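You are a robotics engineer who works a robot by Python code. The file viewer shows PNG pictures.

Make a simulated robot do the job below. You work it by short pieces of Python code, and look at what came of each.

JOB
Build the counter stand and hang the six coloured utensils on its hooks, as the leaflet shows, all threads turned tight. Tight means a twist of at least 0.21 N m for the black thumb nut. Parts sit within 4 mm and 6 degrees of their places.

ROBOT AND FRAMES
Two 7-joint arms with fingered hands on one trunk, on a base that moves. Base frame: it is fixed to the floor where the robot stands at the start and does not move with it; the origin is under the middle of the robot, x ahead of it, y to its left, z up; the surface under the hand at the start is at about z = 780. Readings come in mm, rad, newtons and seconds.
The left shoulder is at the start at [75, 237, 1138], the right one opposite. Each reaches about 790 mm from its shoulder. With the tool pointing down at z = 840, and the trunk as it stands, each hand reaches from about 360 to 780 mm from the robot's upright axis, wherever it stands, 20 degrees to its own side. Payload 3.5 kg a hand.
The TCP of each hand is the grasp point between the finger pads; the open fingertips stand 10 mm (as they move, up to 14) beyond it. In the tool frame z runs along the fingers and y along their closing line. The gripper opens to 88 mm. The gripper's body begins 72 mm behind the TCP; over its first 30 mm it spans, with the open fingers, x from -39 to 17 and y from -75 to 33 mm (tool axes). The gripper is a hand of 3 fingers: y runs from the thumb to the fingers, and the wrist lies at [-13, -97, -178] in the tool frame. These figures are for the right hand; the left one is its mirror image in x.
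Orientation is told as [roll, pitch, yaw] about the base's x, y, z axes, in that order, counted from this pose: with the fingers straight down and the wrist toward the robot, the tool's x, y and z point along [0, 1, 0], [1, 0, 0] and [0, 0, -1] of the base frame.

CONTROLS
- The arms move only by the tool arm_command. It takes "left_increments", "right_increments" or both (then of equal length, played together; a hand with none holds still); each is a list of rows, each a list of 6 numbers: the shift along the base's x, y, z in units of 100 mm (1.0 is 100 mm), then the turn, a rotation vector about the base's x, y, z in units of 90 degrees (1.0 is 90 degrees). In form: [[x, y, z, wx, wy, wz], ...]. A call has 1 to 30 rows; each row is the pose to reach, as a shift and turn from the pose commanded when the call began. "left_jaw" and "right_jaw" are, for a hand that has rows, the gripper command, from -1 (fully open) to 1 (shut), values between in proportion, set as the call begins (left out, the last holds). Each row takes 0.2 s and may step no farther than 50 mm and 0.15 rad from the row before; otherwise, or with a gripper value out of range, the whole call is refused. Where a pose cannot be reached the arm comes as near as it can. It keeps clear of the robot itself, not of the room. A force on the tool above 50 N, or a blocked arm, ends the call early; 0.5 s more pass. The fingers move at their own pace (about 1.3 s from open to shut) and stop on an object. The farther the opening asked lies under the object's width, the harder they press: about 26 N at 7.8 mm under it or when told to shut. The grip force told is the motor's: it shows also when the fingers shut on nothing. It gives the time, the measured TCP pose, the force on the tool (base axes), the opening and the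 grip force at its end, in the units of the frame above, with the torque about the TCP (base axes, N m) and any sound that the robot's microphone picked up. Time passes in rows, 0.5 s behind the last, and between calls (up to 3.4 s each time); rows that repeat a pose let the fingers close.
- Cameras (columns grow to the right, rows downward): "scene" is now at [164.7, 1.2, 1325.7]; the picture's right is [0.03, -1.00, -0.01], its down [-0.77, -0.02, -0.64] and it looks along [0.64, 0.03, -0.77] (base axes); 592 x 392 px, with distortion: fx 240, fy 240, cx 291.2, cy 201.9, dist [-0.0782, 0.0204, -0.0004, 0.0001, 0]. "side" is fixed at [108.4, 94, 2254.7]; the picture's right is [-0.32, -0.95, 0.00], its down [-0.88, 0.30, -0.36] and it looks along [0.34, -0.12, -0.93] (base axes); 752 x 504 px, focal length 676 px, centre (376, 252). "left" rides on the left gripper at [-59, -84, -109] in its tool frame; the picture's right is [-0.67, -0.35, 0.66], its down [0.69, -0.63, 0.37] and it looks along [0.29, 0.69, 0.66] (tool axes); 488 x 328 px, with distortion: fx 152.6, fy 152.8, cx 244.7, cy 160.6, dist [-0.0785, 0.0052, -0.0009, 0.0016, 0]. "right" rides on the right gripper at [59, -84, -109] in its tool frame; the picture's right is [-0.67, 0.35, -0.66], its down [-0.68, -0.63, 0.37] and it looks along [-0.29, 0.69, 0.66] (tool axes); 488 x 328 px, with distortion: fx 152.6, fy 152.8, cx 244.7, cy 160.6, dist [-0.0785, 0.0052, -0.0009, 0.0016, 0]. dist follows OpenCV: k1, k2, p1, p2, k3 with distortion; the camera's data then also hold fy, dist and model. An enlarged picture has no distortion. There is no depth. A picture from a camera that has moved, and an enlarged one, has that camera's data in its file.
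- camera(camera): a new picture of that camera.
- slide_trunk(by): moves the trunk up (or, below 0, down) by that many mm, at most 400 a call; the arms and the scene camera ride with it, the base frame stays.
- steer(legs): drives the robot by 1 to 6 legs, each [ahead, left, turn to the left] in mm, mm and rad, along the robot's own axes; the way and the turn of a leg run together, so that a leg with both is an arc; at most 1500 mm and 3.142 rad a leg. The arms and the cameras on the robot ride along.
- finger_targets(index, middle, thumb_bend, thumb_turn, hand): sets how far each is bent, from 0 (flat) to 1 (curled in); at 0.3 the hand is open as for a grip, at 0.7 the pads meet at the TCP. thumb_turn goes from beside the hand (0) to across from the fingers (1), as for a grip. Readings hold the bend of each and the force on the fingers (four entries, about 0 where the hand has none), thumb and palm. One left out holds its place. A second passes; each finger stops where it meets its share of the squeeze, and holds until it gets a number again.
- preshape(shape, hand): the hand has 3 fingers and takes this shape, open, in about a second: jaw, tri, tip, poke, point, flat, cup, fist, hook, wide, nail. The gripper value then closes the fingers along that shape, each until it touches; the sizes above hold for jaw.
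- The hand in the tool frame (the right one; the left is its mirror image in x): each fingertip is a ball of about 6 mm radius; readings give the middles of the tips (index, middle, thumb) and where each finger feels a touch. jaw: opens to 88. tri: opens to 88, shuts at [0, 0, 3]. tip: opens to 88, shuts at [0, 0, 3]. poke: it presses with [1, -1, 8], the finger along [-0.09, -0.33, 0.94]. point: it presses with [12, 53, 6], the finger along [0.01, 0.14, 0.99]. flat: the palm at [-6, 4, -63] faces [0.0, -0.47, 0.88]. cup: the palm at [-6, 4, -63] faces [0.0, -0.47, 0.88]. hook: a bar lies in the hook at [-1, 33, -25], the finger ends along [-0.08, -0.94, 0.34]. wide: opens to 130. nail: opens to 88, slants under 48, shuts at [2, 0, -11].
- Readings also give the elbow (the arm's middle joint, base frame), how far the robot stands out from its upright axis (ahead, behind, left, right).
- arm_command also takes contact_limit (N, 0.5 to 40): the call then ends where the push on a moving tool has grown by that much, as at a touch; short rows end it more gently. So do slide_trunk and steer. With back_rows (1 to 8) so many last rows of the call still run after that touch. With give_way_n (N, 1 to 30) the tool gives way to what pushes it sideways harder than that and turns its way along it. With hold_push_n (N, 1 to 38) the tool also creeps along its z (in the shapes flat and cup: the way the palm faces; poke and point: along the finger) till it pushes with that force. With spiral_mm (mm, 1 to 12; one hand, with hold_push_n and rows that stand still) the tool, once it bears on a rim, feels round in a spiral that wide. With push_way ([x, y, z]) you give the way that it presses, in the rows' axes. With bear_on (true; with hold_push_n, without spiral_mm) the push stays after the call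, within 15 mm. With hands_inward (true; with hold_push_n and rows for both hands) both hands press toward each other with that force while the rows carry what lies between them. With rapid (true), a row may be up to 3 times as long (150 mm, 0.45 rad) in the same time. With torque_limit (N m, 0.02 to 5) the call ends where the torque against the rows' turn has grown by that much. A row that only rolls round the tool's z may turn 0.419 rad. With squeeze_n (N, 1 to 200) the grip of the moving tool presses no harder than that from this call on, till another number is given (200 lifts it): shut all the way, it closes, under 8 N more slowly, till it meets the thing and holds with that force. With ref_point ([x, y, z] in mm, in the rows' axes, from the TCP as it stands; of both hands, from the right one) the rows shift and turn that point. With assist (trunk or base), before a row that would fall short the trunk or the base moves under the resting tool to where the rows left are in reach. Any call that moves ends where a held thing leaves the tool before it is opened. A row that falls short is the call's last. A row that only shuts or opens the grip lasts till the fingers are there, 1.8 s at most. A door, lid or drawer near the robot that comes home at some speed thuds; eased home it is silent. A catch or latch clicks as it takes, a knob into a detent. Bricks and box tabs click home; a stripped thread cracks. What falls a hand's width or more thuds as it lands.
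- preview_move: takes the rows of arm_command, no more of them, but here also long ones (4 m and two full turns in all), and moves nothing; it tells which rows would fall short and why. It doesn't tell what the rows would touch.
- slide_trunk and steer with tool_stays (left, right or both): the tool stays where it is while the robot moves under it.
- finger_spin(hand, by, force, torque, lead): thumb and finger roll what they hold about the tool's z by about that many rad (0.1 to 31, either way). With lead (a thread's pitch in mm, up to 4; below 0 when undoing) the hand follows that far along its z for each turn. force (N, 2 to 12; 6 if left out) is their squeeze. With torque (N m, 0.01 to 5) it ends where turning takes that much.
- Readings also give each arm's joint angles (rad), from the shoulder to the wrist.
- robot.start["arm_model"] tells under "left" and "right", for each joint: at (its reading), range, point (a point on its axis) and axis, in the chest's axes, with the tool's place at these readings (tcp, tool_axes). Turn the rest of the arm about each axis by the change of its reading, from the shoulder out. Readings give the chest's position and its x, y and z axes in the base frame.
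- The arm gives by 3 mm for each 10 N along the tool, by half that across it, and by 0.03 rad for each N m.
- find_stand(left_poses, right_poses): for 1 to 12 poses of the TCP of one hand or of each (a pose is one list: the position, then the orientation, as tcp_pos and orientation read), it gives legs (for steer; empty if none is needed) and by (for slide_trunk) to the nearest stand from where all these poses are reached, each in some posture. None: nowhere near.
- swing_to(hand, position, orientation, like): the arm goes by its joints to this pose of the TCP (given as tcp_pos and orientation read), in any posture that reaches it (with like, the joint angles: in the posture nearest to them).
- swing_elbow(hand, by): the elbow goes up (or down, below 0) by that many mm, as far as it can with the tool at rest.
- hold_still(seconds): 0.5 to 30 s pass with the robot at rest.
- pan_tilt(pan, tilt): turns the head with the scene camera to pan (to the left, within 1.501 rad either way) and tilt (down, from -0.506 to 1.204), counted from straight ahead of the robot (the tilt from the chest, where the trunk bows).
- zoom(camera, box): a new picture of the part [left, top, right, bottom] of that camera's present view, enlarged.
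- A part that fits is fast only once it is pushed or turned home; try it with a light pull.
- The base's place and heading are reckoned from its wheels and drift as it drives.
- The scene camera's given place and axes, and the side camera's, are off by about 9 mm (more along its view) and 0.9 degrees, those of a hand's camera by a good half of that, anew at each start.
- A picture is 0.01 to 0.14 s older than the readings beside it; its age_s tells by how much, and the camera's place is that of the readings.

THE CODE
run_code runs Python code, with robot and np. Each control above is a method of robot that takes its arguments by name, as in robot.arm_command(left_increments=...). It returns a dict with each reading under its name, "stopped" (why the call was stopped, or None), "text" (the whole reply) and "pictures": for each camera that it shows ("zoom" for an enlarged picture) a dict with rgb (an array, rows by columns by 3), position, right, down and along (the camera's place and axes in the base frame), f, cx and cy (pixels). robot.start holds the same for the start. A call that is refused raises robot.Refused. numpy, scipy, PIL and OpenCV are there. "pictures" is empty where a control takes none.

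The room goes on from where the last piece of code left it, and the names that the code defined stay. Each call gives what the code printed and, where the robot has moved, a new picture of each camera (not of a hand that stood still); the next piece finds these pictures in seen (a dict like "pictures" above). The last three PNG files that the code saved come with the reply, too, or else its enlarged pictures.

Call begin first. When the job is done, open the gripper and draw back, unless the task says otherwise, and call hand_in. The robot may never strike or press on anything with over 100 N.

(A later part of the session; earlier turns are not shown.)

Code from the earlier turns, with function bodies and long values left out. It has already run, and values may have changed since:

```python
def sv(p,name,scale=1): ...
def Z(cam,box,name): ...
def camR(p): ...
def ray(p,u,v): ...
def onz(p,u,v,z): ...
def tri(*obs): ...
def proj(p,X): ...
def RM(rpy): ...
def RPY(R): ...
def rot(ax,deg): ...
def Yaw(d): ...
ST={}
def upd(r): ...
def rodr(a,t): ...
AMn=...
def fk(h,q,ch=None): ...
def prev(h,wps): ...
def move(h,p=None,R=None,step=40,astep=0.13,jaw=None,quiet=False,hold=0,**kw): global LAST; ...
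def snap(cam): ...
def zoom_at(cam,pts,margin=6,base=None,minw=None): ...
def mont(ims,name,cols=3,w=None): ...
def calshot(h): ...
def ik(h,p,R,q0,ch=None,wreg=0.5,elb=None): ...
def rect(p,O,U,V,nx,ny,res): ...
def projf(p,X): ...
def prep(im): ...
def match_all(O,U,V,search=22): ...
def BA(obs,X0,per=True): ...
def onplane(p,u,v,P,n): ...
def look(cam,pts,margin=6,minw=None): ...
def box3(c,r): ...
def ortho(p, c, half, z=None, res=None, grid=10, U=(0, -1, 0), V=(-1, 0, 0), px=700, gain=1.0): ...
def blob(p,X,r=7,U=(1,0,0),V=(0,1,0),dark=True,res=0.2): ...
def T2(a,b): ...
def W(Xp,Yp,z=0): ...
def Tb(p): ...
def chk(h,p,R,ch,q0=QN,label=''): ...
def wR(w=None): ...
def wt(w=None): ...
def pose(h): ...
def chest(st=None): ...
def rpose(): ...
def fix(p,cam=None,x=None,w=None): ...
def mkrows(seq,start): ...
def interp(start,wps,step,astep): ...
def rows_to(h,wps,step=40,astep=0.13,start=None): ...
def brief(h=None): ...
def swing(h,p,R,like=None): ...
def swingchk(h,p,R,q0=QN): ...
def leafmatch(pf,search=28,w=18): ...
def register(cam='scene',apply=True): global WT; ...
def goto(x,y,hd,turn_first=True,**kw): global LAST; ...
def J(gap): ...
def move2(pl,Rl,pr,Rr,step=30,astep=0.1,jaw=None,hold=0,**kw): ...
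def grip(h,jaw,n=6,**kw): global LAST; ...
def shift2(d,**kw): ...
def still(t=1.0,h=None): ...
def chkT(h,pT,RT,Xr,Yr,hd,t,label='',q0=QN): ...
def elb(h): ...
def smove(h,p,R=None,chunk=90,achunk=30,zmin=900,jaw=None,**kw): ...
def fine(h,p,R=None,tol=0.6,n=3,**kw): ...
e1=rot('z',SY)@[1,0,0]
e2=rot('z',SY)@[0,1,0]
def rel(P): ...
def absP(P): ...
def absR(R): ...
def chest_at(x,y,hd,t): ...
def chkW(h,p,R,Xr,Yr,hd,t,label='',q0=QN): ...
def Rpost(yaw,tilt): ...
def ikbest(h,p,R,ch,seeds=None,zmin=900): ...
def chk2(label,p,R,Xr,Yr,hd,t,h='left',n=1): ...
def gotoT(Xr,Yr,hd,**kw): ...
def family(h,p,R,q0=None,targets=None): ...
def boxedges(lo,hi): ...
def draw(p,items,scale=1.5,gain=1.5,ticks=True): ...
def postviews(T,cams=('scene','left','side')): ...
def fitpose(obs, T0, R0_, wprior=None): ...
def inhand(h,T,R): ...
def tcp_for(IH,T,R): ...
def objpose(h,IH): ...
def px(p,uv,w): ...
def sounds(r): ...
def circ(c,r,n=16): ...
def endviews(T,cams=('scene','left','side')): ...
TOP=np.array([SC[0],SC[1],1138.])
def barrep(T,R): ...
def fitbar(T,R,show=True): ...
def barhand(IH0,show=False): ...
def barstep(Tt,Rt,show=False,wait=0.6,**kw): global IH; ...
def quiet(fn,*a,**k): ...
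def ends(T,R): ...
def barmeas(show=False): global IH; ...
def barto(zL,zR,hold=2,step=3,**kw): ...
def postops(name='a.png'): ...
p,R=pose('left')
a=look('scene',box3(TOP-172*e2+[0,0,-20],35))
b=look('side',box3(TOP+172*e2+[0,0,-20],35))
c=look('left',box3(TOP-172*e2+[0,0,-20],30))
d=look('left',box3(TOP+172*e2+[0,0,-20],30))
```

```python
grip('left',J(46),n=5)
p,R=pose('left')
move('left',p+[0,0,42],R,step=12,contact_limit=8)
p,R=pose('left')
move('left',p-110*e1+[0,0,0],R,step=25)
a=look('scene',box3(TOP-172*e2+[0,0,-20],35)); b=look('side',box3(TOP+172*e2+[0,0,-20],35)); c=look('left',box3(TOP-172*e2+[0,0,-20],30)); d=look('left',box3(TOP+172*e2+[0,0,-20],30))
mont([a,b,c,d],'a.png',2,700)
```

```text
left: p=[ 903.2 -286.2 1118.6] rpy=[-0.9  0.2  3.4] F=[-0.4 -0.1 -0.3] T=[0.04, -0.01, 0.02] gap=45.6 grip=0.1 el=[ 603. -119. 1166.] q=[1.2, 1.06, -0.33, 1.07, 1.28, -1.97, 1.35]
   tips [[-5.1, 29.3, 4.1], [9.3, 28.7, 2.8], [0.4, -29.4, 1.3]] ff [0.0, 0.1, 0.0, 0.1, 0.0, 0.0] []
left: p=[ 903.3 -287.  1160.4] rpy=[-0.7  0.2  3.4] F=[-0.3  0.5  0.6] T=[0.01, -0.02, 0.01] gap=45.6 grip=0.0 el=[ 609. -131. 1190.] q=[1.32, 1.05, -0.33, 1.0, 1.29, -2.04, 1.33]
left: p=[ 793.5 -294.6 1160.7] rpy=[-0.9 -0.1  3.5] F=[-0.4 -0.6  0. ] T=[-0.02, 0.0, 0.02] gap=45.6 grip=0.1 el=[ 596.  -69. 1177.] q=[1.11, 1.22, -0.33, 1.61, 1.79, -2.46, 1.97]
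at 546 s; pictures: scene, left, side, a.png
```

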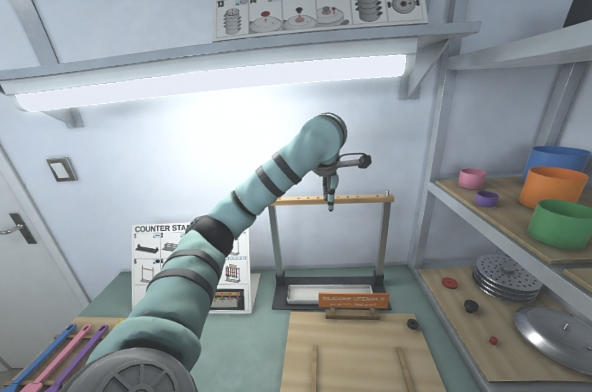

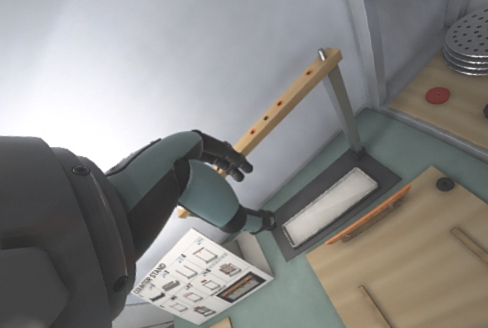

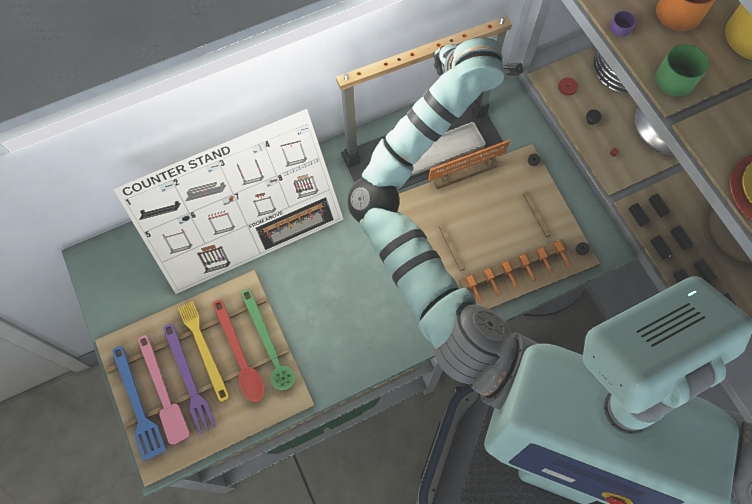

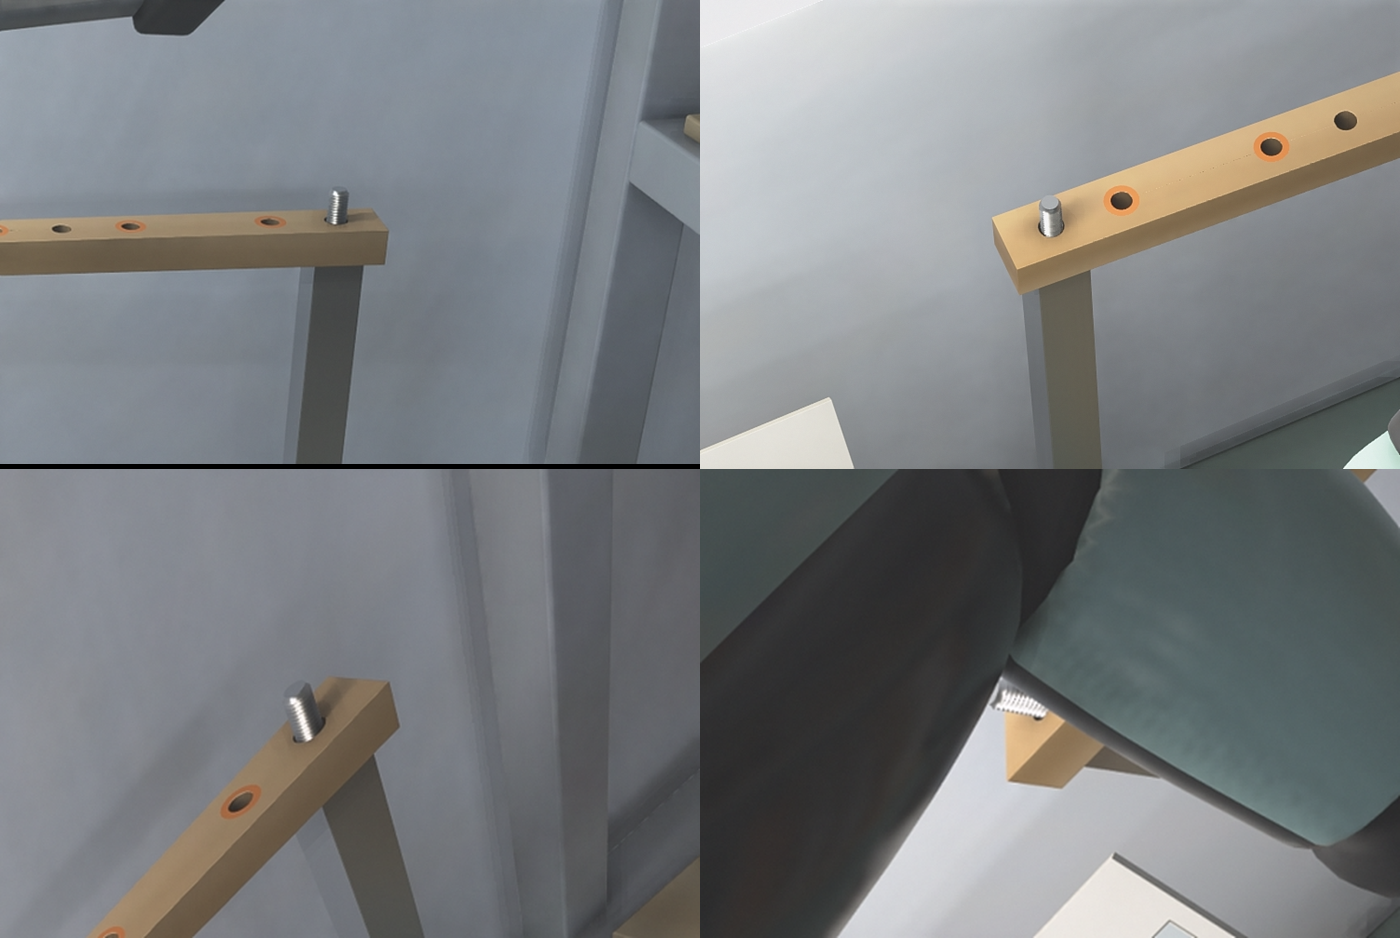

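```python
NB=np.array([741.8,-530,802.]); NF=np.array([495,-530,802.])
a=look('scene',box3(NB-[0,0,8],22)); b=look('side',box3(NB-[0,0,8],22)); c=look('left',box3(NB-[0,0,8],22)); d=look('side',box3(NF-[0,0,8],22))
mont([draw(x,[(circ([0,0,0],15),N_,np.eye(3),(255,0,0))],scale=1,gain=2) for x,N_ in((a,NB),(b,NB),(c,NB),(d,NF))],'a.png',2,700)
Z('side',[130,205,250,285],'b.png')
print(ST.keys())
```

```text
dict_keys(['stopped', 'time_s', 'left_tcp_pos', 'left_orientation', 'left_wrist_force', 'left_wrist_torque', 'left_finger_gap', 'left_grip_force', 'left_shape', 'left_bend', 'left_finger forces', 'left_fingertips', 'left_joint angles', 'left_elbow', 'right_tcp_pos', 'right_orientation', 'right_wrist_force', 'right_wrist_torque', 'right_finger_gap', 'right_grip_force', 'right_shape', 'right_bend', 'right_finger forces', 'right_fingertips', 'right_joint angles', 'right_elbow', 'trunk travel left (down, up)', 'robot x, y, heading', 'stands out', 'chest position', 'chest axes', 'head pan, tilt', "left joints allow a turn about the tool's z of", 'left_mean force', 'right_mean force', "right joints allow a turn about the tool's z of", 'right hand out of reach, approached as far as the arm can', 'left_touch', 'right_touch', 'stopped in row 6 (right hand)', 'stopped in row 3 (right hand)', 'stopped in row 20 (left hand)', 'stopped in row 5 (left hand)', 'stopped in row 16 (left hand)', 'stopped in row 8 (left hand)'])
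at 546 s; pictures: a.png, b.png
```

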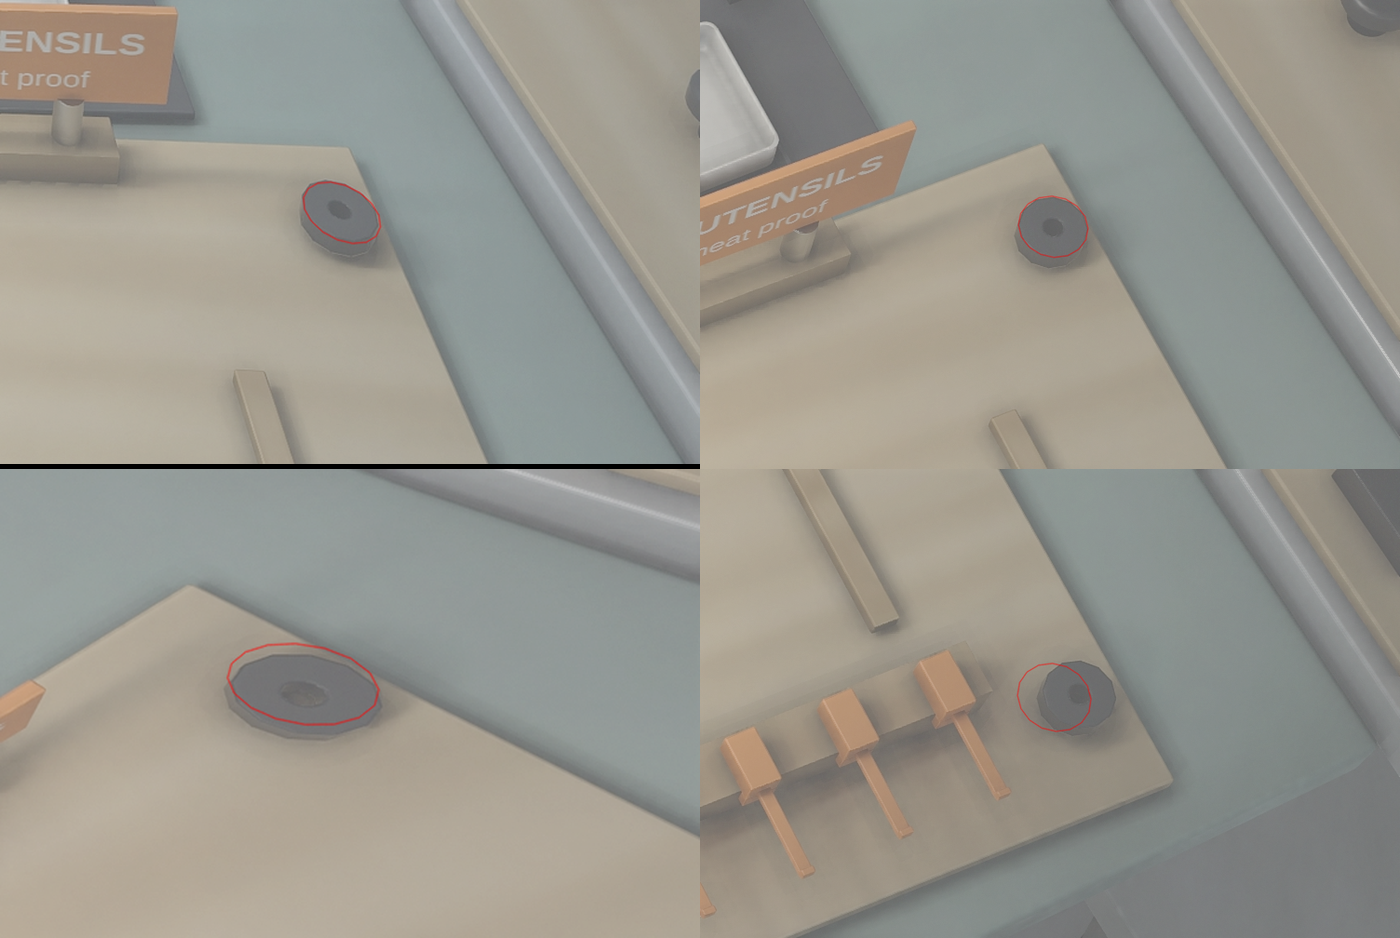

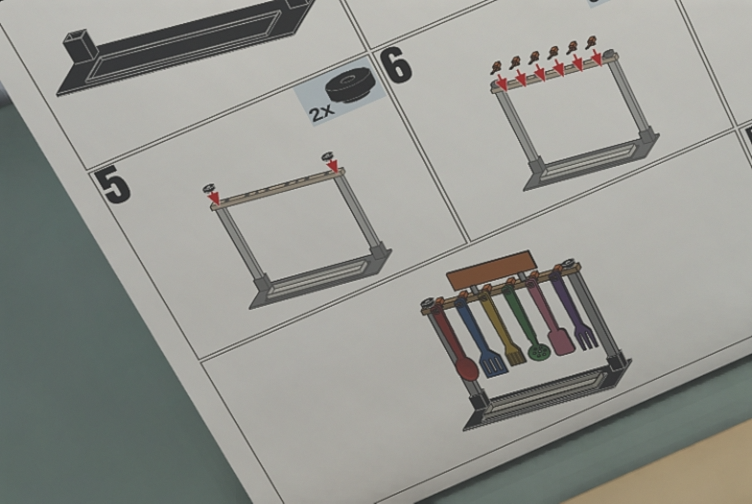

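```python
print(rpose(), ST['trunk travel left (down, up)'], ST["left joints allow a turn about the tool's z of"])
m=AMn['left']['rng']; print(m)
q0=np.array(ST['left_joint angles'])
STL=TOP+172*e2; STR=TOP-172*e2
for lab,P in (('NB',NB-[0,0,6]),('NB+150',NB+[0,0,150]),('studL',STL+[0,0,10]),('studR',STR+[0,0,10]),('NF',NF+[0,-10,-6])):
    for y in (20,0,-20,-40,-60,-80):
        q,e=ik('left',P,Yaw(y),q0,wreg=0.5)
        print(lab,y,'err %.1f'%e,np.round(q,2).tolist(),'el',fk('left',q)[2][3].round(),'marg %.2f'%min((q-m[:,0]).min(),(m[:,1]-q).min()))
```

```text
[ 100.5 -273.8  -40.3] [-254.0, 201.0] [2.094, -0.873]
[[-1.2  3. ]
 [-0.4  2.6]
 [-2.6  2.6]
 [ 0.   2.5]
 [-2.9  2.9]
 [-2.9  2.9]
 [-3.   3. ]]
NB 20 err 0.0 [1.22, 0.29, -1.01, 0.55, 0.93, -1.58, 2.14] el [ 512. -312. 1060.] marg 0.51
NB 0 err 0.0 [1.1, 0.45, -0.98, 0.87, 0.85, -1.46, 1.87] el [ 538. -260. 1043.] marg 0.84
NB -20 err 0.0 [1.03, 0.55, -0.93, 1.01, 0.83, -1.24, 1.47] el [ 549. -225. 1035.] marg 0.95
NB -40 err 0.0 [0.97, 0.59, -0.85, 1.04, 0.92, -1.03, 0.95] el [ 553. -204. 1030.] marg 0.99
NB -60 err 0.0 [0.94, 0.57, -0.69, 0.95, 1.17, -0.95, 0.28] el [ 549. -203. 1023.] marg 0.91
NB -80 err 0.0 [0.98, 0.47, -0.46, 0.72, 1.43, -1.08, -0.38] el [ 541. -229. 1025.] marg 0.69
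NB+150 20 err 0.0 [1.29, 0.48, -0.8, 0.99, 1.2, -2.17, 2.34] el [ 554. -280. 1104.] marg 0.67
NB+150 0 err 0.0 [1.21, 0.59, -0.78, 1.2, 1.13, -1.96, 1.96] el [ 569. -243. 1093.] marg 0.91
NB+150 -20 err 0.0 [1.14, 0.67, -0.73, 1.3, 1.1, -1.72, 1.54] el [ 577. -212. 1085.] marg 1.07
NB+150 -40 err 0.0 [1.08, 0.71, -0.64, 1.32, 1.16, -1.51, 1.06] el [ 578. -193. 1076.] marg 1.11
NB+150 -60 err 0.0 [1.04, 0.68, -0.51, 1.25, 1.31, -1.43, 0.54] el [ 574. -192. 1066.] marg 1.09
NB+150 -80 err 0.0 [1.05, 0.61, -0.34, 1.09, 1.49, -1.52, 0.04] el [ 568. -210. 1063.] marg 1.01
studL 20 err 0.0 [0.95, 1.41, -0.21, 1.21, 1.49, -2.08, 1.52] el [ 577.   -9. 1188.] marg 0.78
studL 0 err 0.0 [0.84, 1.39, -0.01, 1.21, 1.52, -1.94, 1.08] el [ 573.    1. 1174.] marg 0.92
studL -20 err 0.0 [0.83, 1.32, 0.16, 1.12, 1.6, -1.94, 0.65] el [ 576.   -7. 1162.] marg 0.93
studL -40 err 0.0 [0.94, 1.28, 0.22, 0.93, 1.71, -2.02, 0.25] el [ 584.  -25. 1169.] marg 0.84
studL -60 err 0.0 [1.2, 1.28, 0.11, 0.58, 1.83, -2.13, -0.16] el [ 592.  -51. 1208.] marg 0.54
studL -80 err 15.0 [1.58, 1.34, -1.09, 0.19, 2.71, -2.06, -0.68] el [ 591.  -78. 1259.] marg 0.15
studR 20 err 32.1 [1.82, 0.6, -1.45, 0.2, 1.63, -1.55, 1.5] el [ 549. -300. 1255.] marg 0.16
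studR 0 err 18.9 [1.81, 0.64, -1.41, 0.2, 1.69, -1.4, 1.08] el [ 555. -289. 1257.] marg 0.16
studR -20 err 14.1 [1.8, 0.69, -1.36, 0.2, 1.83, -1.3, 0.62] el [ 563. -275. 1258.] marg 0.16
studR -40 err 18.7 [1.78, 0.74, -1.37, 0.2, 2.09, -1.26, 0.18] el [ 570. -261. 1257.] marg 0.16
studR -60 err 31.8 [1.77, 0.79, -1.4, 0.2, 2.37, -1.3, -0.23] el [ 576. -249. 1255.] marg 0.16
studR -80 err 51.1 [1.75, 0.81, -1.38, 0.2, 2.56, -1.41, -0.55] el [ 580. -241. 1253.] marg 0.16
NF 20 err 0.0 [0.75, 0.04, -0.76, 1.38, 0.97, -2.68, 2.95] el [ 417. -276.  941.] marg 0.05
NF 0 err 0.0 [0.88, 0.29, -1.05, 1.56, 1.06, -2.36, 2.71] el [ 484. -253.  972.] marg 0.29
NF -20 err 0.0 [0.88, 0.41, -1.11, 1.69, 0.89, -2.03, 2.29] el [ 508. -225.  981.] marg 0.71
NF -40 err 0.0 [0.85, 0.52, -1.11, 1.77, 0.78, -1.7, 1.85] el [ 524. -197.  986.] marg 0.74
NF -60 err 0.0 [0.8, 0.59, -1.05, 1.79, 0.77, -1.4, 1.35] el [ 530. -172.  987.] marg 0.72
NF -80 err 0.0 [0.75, 0.6, -0.94, 1.75, 0.93, -1.2, 0.77] el [ 527. -157.  980.] marg 0.76
at 546 s; pictures: none, as the robot has not moved
```

```python
r=upd(robot.preshape(shape='tip',hand='left')); print(r['text'])
smove('left',[750,-400,1080],Yaw(-15))
smove('left',NB+[0,0,70],Yaw(-25))
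a=look('scene',box3(NB+[0,0,10],40)); b=look('side',box3(NB+[0,0,10],40)); c=look('left',box3(NB-[0,0,8],22)); 
mont([draw(x,[(circ([0,0,0],15),NB,np.eye(3),(255,0,0))],scale=1,gain=2) for x in (a,b,c)],'a.png',2,700)
print(ST['left_fingertips'])
```

```text
time_s: 547.1
left_tcp_pos: [789.8, -287.6, 1160.4]
left_orientation: [-0.016, 0.003, 0.064]
left_wrist_force: [-0.6, 0.1, 0.7]
left_wrist_torque: [-0.02, 0.0, -0.01]
left_finger_gap: 82.7
left_grip_force: 0.1
left_shape: tip
left_bend: [0.3, 0.91, 0.34, 0.98]
left_finger forces: [0.0, 0.0, 0.0, 0.0, 0.0, 0.1]
left_fingertips: [[-0.7, 48.8, 1.7], [6.7, -3.5, -37.1], [0.2, -49.1, 1.1]]
left_joint angles: [1.115, 1.22, -0.325, 1.607, 1.796, -2.463, 1.97]
left_elbow: [593.7, -62.6, 1175.5]
right_tcp_pos: [-93.3, -559.7, 603.5]
right_orientation: [-0.005, 0.439, -0.707]
right_wrist_force: [-1.3, -0.1, -0.3]
right_wrist_torque: [0.03, 0.01, -0.04]
right_finger_gap: 19.1
right_grip_force: 0.1
right_shape: jaw
right_bend: [0.61, 0.61, 0.62, 1.0]
right_finger forces: [0.0, 0.0, 0.0, 0.1, 0.0, 0.0]
right_fingertips: [[4.9, 16.2, 3.3], [-8.4, 16.4, 4.7], [0.7, -16.7, 3.1]]
right_joint angles: [-0.773, 0.63, -0.262, 1.885, 0.473, -0.773, 0.497]
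right_elbow: [-284.4, -461.9, 1015.5]
trunk travel left (down, up): [-254.0, 201.0]
robot x, y, heading: [96.3, -269.3, -0.7]
stands out: [584.0, 247.0, 552.0, 459.0]
chest position: [100.5, -274.2, 1177.0]
chest axes: [[0.7606, -0.6401, -0.1087], [0.6439, 0.7651, -0.0004], [0.0834, -0.0698, 0.9941]]
head pan, tilt: [0.848, 0.351]
left: p=[ 749.2 -398.3 1078.7] rpy=[  0.1  -0.1 -15. ] F=[-0.2 -0.2 -0.7] T=[0.0, 0.01, 0.01] gap=82.5 grip=0.1 el=[ 598. -122. 1111.] q=[1.02, 0.96, -0.36, 1.71, 1.53, -2.26, 1.74]
left: p=[ 741.  -530.   872.9] rpy=[ -0.3  -0.3 -24.8] F=[ 0.2 -0.1 -0.9] T=[0.0, -0.01, 0.02] gap=82.5 grip=0.1 el=[ 552. -209. 1031.] q=[0.96, 0.56, -0.62, 1.24, 0.86, -1.51, 1.33]
[[-0.7, 48.8, 1.7], [6.7, -2.7, -40.5], [0.2, -49.7, 0.5]]
at 553 s; pictures: scene, left, side, a.png
```

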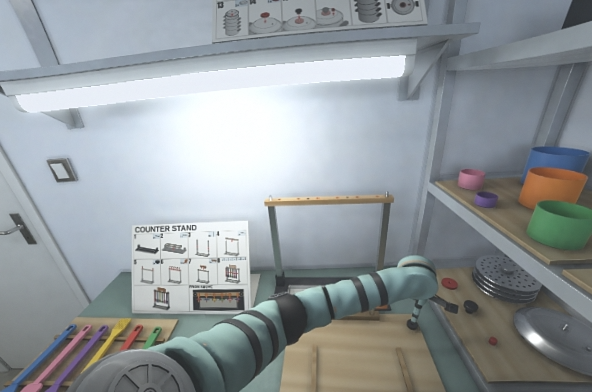

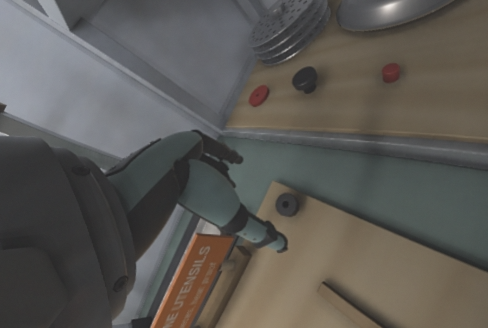

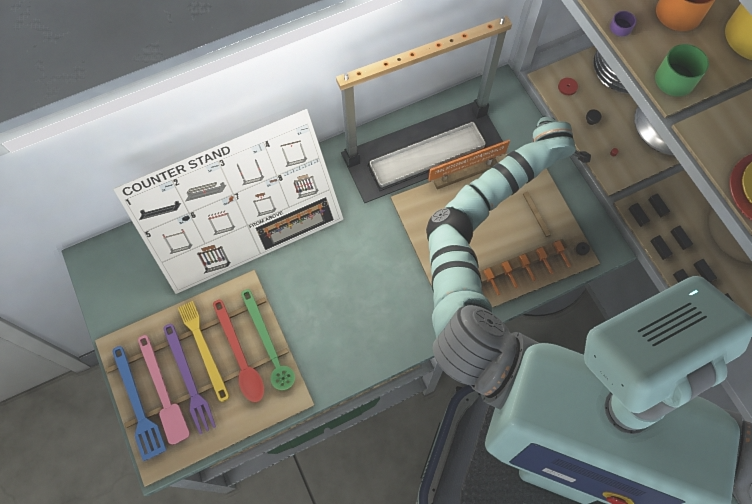

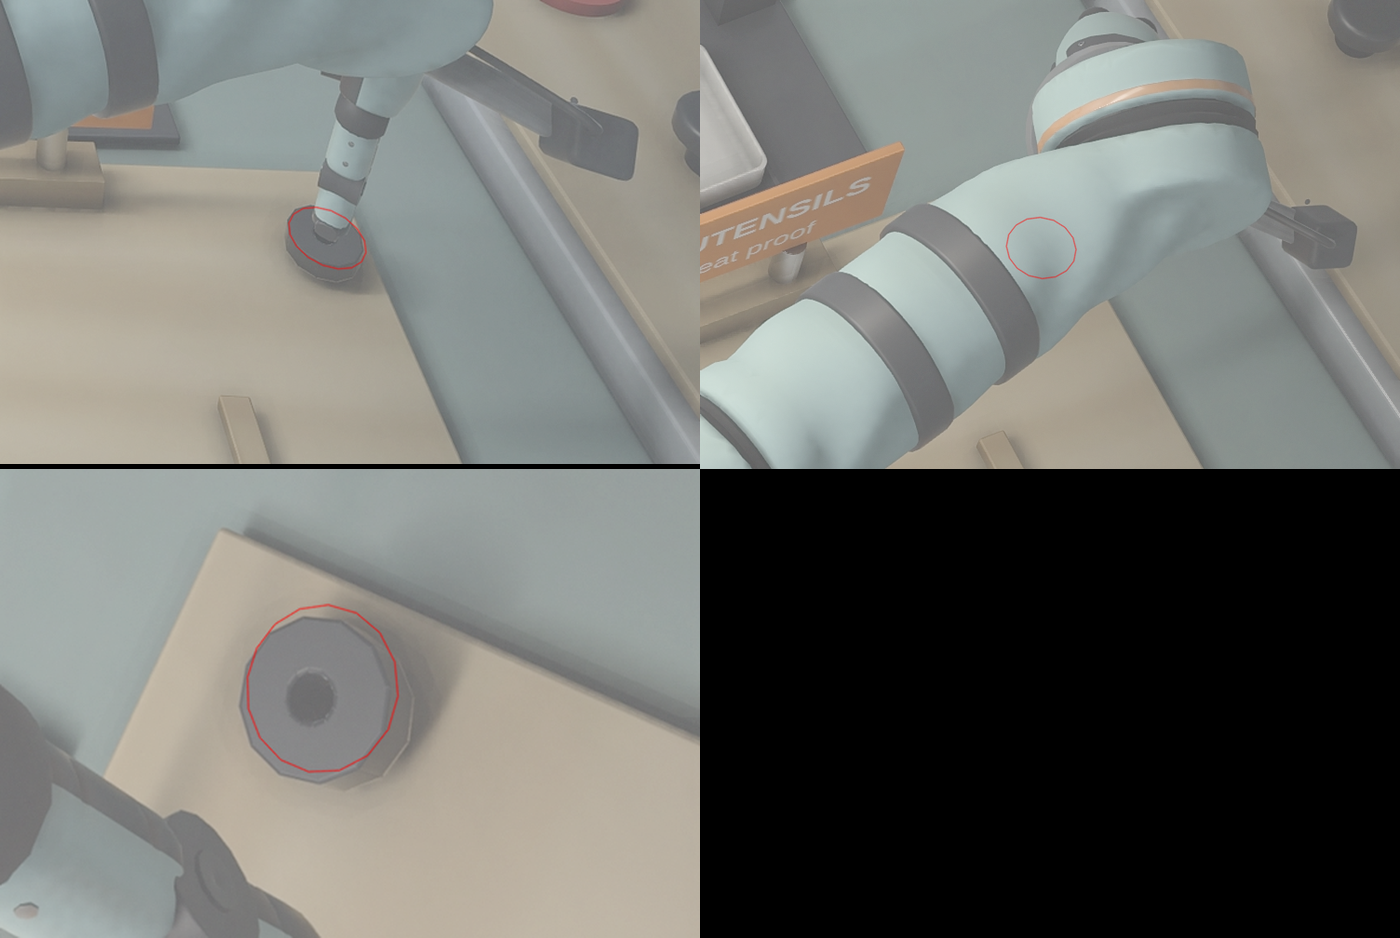

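```python
c1=c
uv1,X1,d1=blob(c1,NB+[-2,1,0],r=8); print(X1,d1)
move('left',NB+[0,0,25],Yaw(-25),step=15,jaw=J(55))
c2=look('left',box3(NB-[0,0,8],20))
uv2,X2,d2=blob(c2,NB+[-2,1,0],r=8); print(X2,d2)
print(tri((c1,*uv1),(c2,*uv2)))
mont([ortho(c1,X1,25,grid=5,gain=2),ortho(c2,X2,25,grid=5,gain=2),draw(c2,[],scale=700/488,gain=2)],'a.png',3)
print(ST['left_fingertips'])
```

```text
[ 742.1 -527.3  802. ] 9.413685373623197
left: p=[ 740.9 -530.   826.9] rpy=[  0.2   0.1 -25.1] F=[ 0.3 -0.4 -0.9] T=[-0.02, 0.0, 0.0] gap=55.3 grip=0.0 el=[ 540. -217. 1020.] q=[0.94, 0.52, -0.66, 1.13, 0.78, -1.36, 1.28]
[ 740.2 -527.9  802. ] 9.271954166221823
(array([ 747.9, -526.3,  791.7]), [0.1, 0.1])
[[-0.7, 33.5, 3.1], [6.7, -2.7, -40.5], [0.2, -34.4, 2.3]]
at 554 s; pictures: scene, left, side
```

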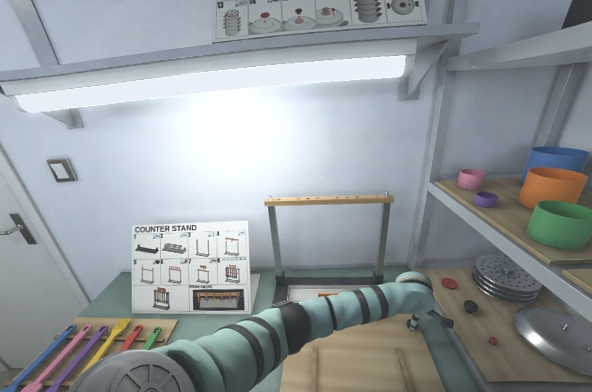

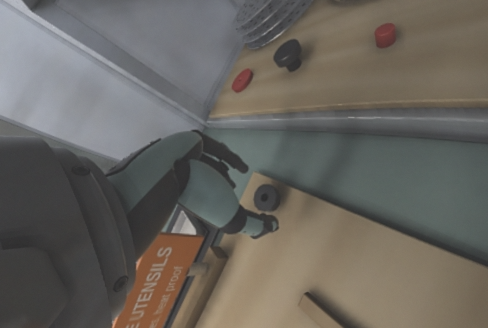

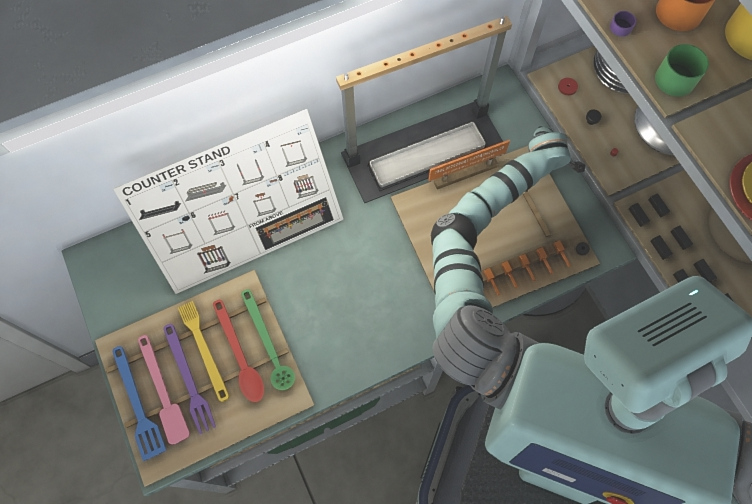

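```python
a=look('scene',box3(NB+[0,0,0],30))
mont([ortho(c1,X1,25,grid=5,gain=2),ortho(c2,X2,25,grid=5,gain=2),draw(c2,[],scale=700/488,gain=2),draw(a,[],scale=700/a['rgb'].shape[1],gain=2)],'b.png',2)
```

```text
at 554 s; pictures: b.png
```

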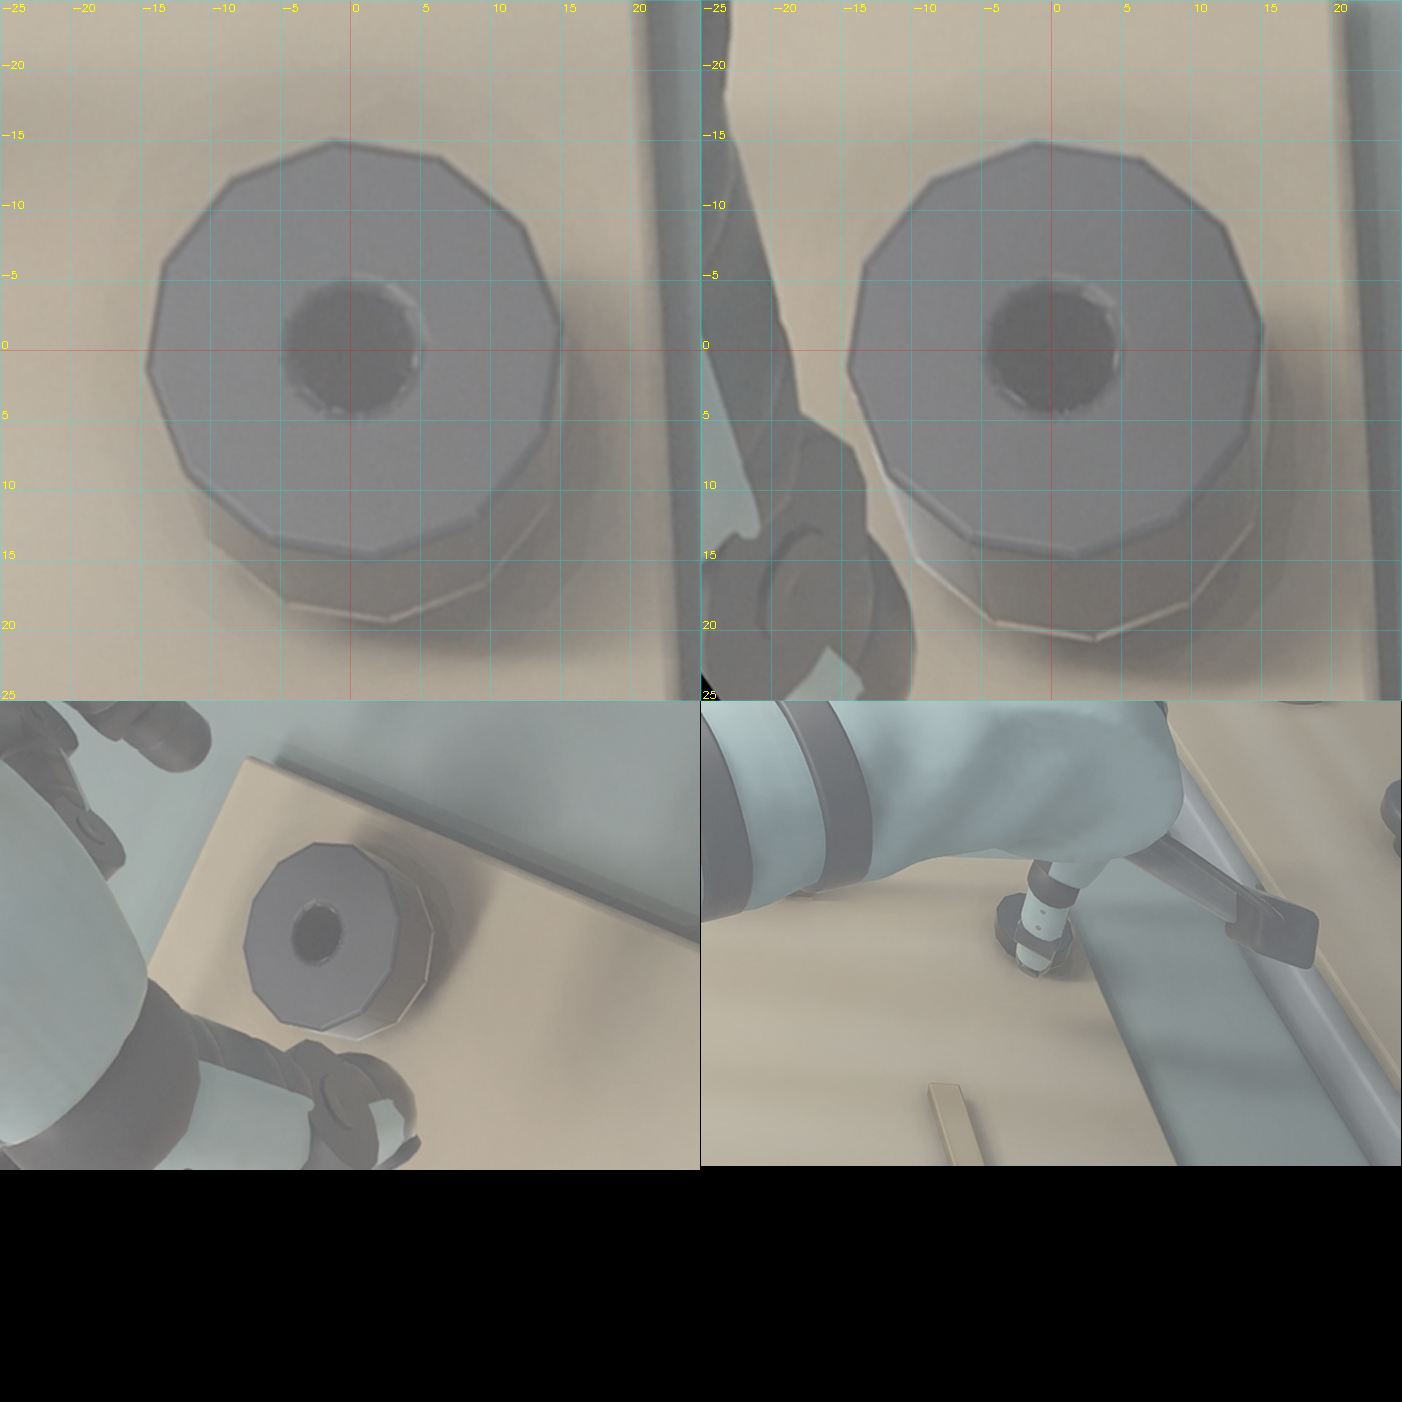

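```python
NB=np.array([741.3,-528.0,801.5])
move('left',NB+[0,0,20],Yaw(-40),step=15,jaw=J(48),quiet=True)
move('left',NB+[0,0,-1],Yaw(-40),step=6,contact_limit=5,quiet=True)
fine('left',NB+[0,0,-1],Yaw(-40))
NUT=[]
def poly(r,z,n=12,a0=15): 
    a=np.radians(a0+np.arange(n+1)*360/n); P=np.stack([r*np.cos(a),r*np.sin(a),z+0*a],1); return list(zip(P[:-1],P[1:]))
NUT=poly(15,0)+poly(15,-9)+circ([0,0,0],4.6)+circ([0,0,-15],9)
c=look('left',box3(NB-[0,0,4],22)); uv,X,d=blob(c,NB,r=8); p,R=pose('left'); print(X,d,'tool',R.T@(X-p))
tips=np.array(ST['left_fingertips']); print(tips)
def ball(c,r=6):
    c=np.array(c,float); E=circ([0,0,0],r); out=[]
    for M in (np.eye(3),rot('x',90),rot('y',90)): out+=[(c+M@a,c+M@b) for a,b in E]
    return out
a=look('scene',box3(NB,30))
mont([draw(x,[(NUT,X,rot('z',-40),(255,0,0)),(ball(tips[0])+ball(tips[2]),p,R,(0,255,0))],scale=900/x['rgb'].shape[1],gain=2) for x in (c,a)],'a.png',2)
```

```text
left: p=[ 742.1 -528.3  799.4] rpy=[  0.2   0.4 -40.2] F=[ 0.3  0.2 -0.4] T=[0.0, -0.02, -0.03] gap=47.8 grip=0.1 el=[ 545. -202. 1018.] q=[0.91, 0.55, -0.69, 1.07, 0.86, -1.11, 0.89]
[ 740.5 -527.6  801.5] 9.102880289851361 tool [-0.5 -1.7 -2.1]
[[  0.4  30.4   3. ]
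 [  8.6  -3.1 -38.4]
 [ -0.2 -30.5   2.5]]
at 558 s; pictures: scene, left, side, a.png
```

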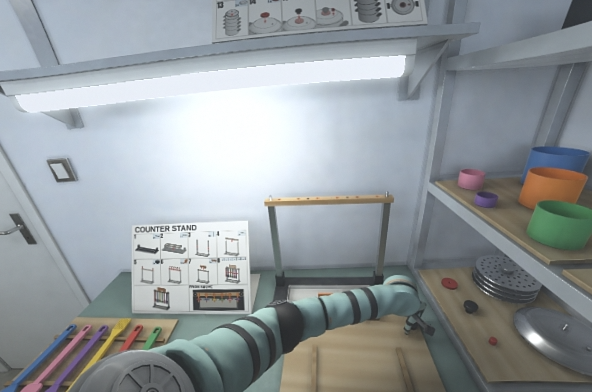

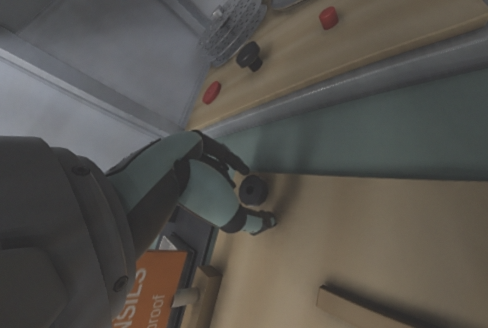

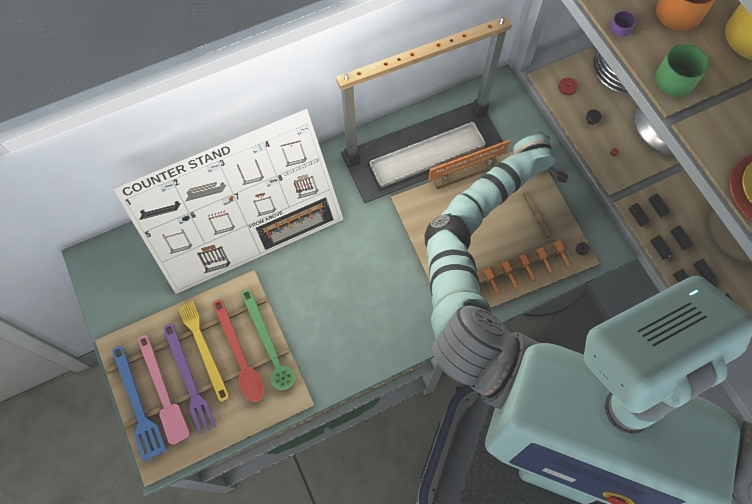

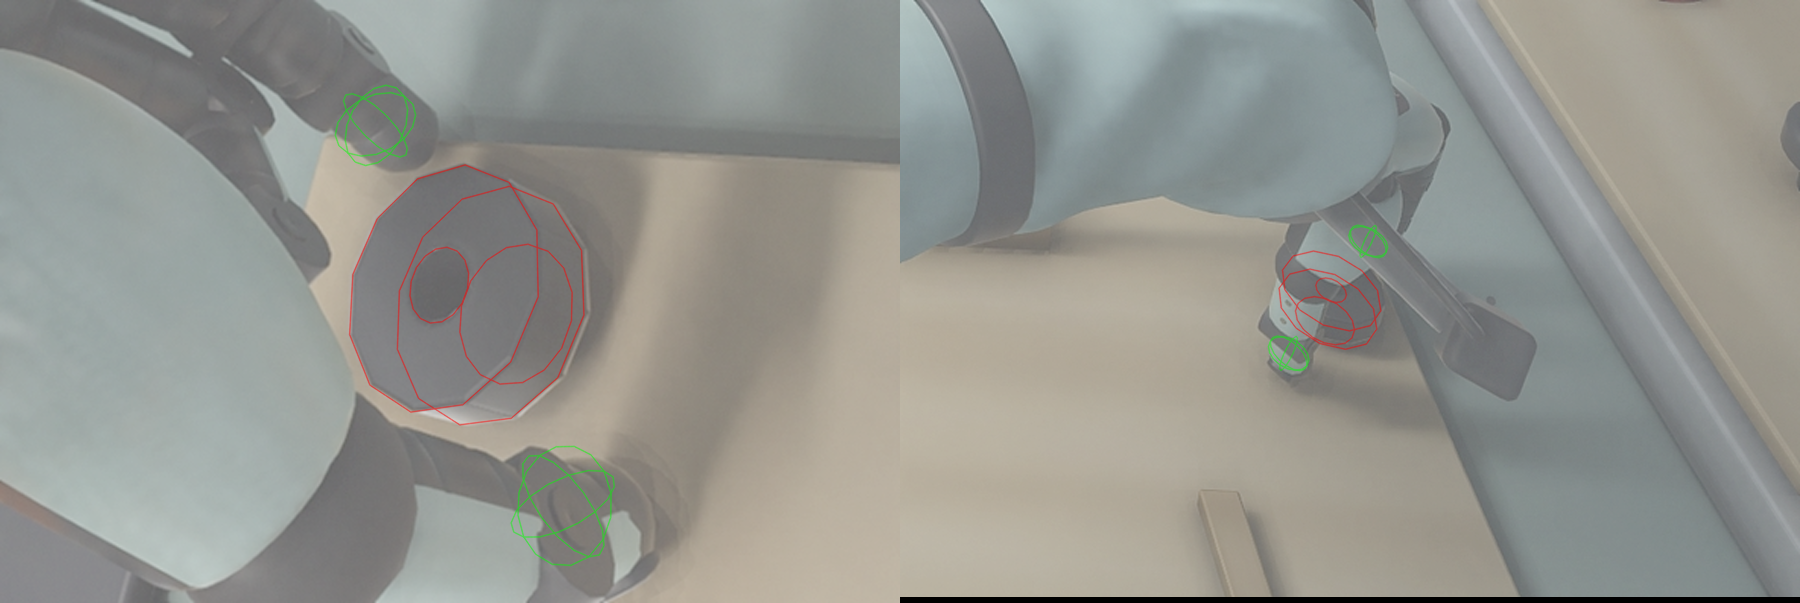

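```python
grip('left',1,n=8,squeeze_n=10)
def nutfit(T0,R0_,c=None,show=None,free=True):
    # edge based fit of the nut's top 12-gon + hole, and lower rim, in the hand camera
    pass
p,R=pose('left')
c=look('left',box3(p+R@[0,0,2],22)); uv,X,d=blob(c,p+R@[0,0,-2],r=8); print(X,d,'tool',R.T@(X-p))
move('left',p+[0,0,25],R,step=8)
p,R=pose('left')
c2=look('left',box3(p+R@[0,0,2],22)); uv,X2,d=blob(c2,p+R@[0,0,-2],r=8); print(X2,d,'tool',R.T@(X2-p))
print(ST['left_fingertips'],ST['left_touch'],ST['left_finger forces'])
mont([draw(x,[(NUT,XX,rot('z',-40),(255,0,0))],scale=900/x['rgb'].shape[1],gain=2) for x,XX in ((c,X),(c2,X2))],'a.png',2)
```

```text
left: p=[ 742.1 -528.4  799.4] rpy=[  0.3   0.4 -40.2] F=[ 0.   0.1 -0.9] T=[-0.01, 0.01, 0.0] gap=24.6 grip=10.1 el=[ 545. -202. 1018.] q=[0.91, 0.55, -0.69, 1.07, 0.86, -1.11, 0.89]
   tips [[0.4, 16.0, 3.4], [6.5, -2.0, -48.4], [0.6, -19.3, 2.0]] ff [8.8, 0.0, 0.0, 0.0, 9.0, 0.0] [('left_touch', [[0.0, 13.2, 2.3], None, [0.0, -15.6, 2.1]])]
[ 739.4 -526.4  801.4] 9.153095762832033 tool [-0.2 -3.4 -2. ]
left: p=[ 741.8 -527.7  825.5] rpy=[  0.3   0.4 -40.2] F=[ 0.4  0.8 -0.2] T=[0.0, -0.05, 0.02] gap=24.6 grip=9.8 el=[ 550. -199. 1022.] q=[0.92, 0.58, -0.67, 1.15, 0.9, -1.2, 0.92]
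[ 740.7 -526.5  827.5] 9.041127074209136 tool [ 0.3 -1.7 -2. ]
[[0.4, 16.0, 3.4], [6.5, -2.0, -48.4], [0.6, -19.3, 2.0]] [[-0.5, 13.6, 2.7], None, [0.2, -15.7, 2.0]] [9.0, 0.0, 0.1, 0.0, 8.9, 0.1]
at 562 s; pictures: scene, left, side, a.png
```

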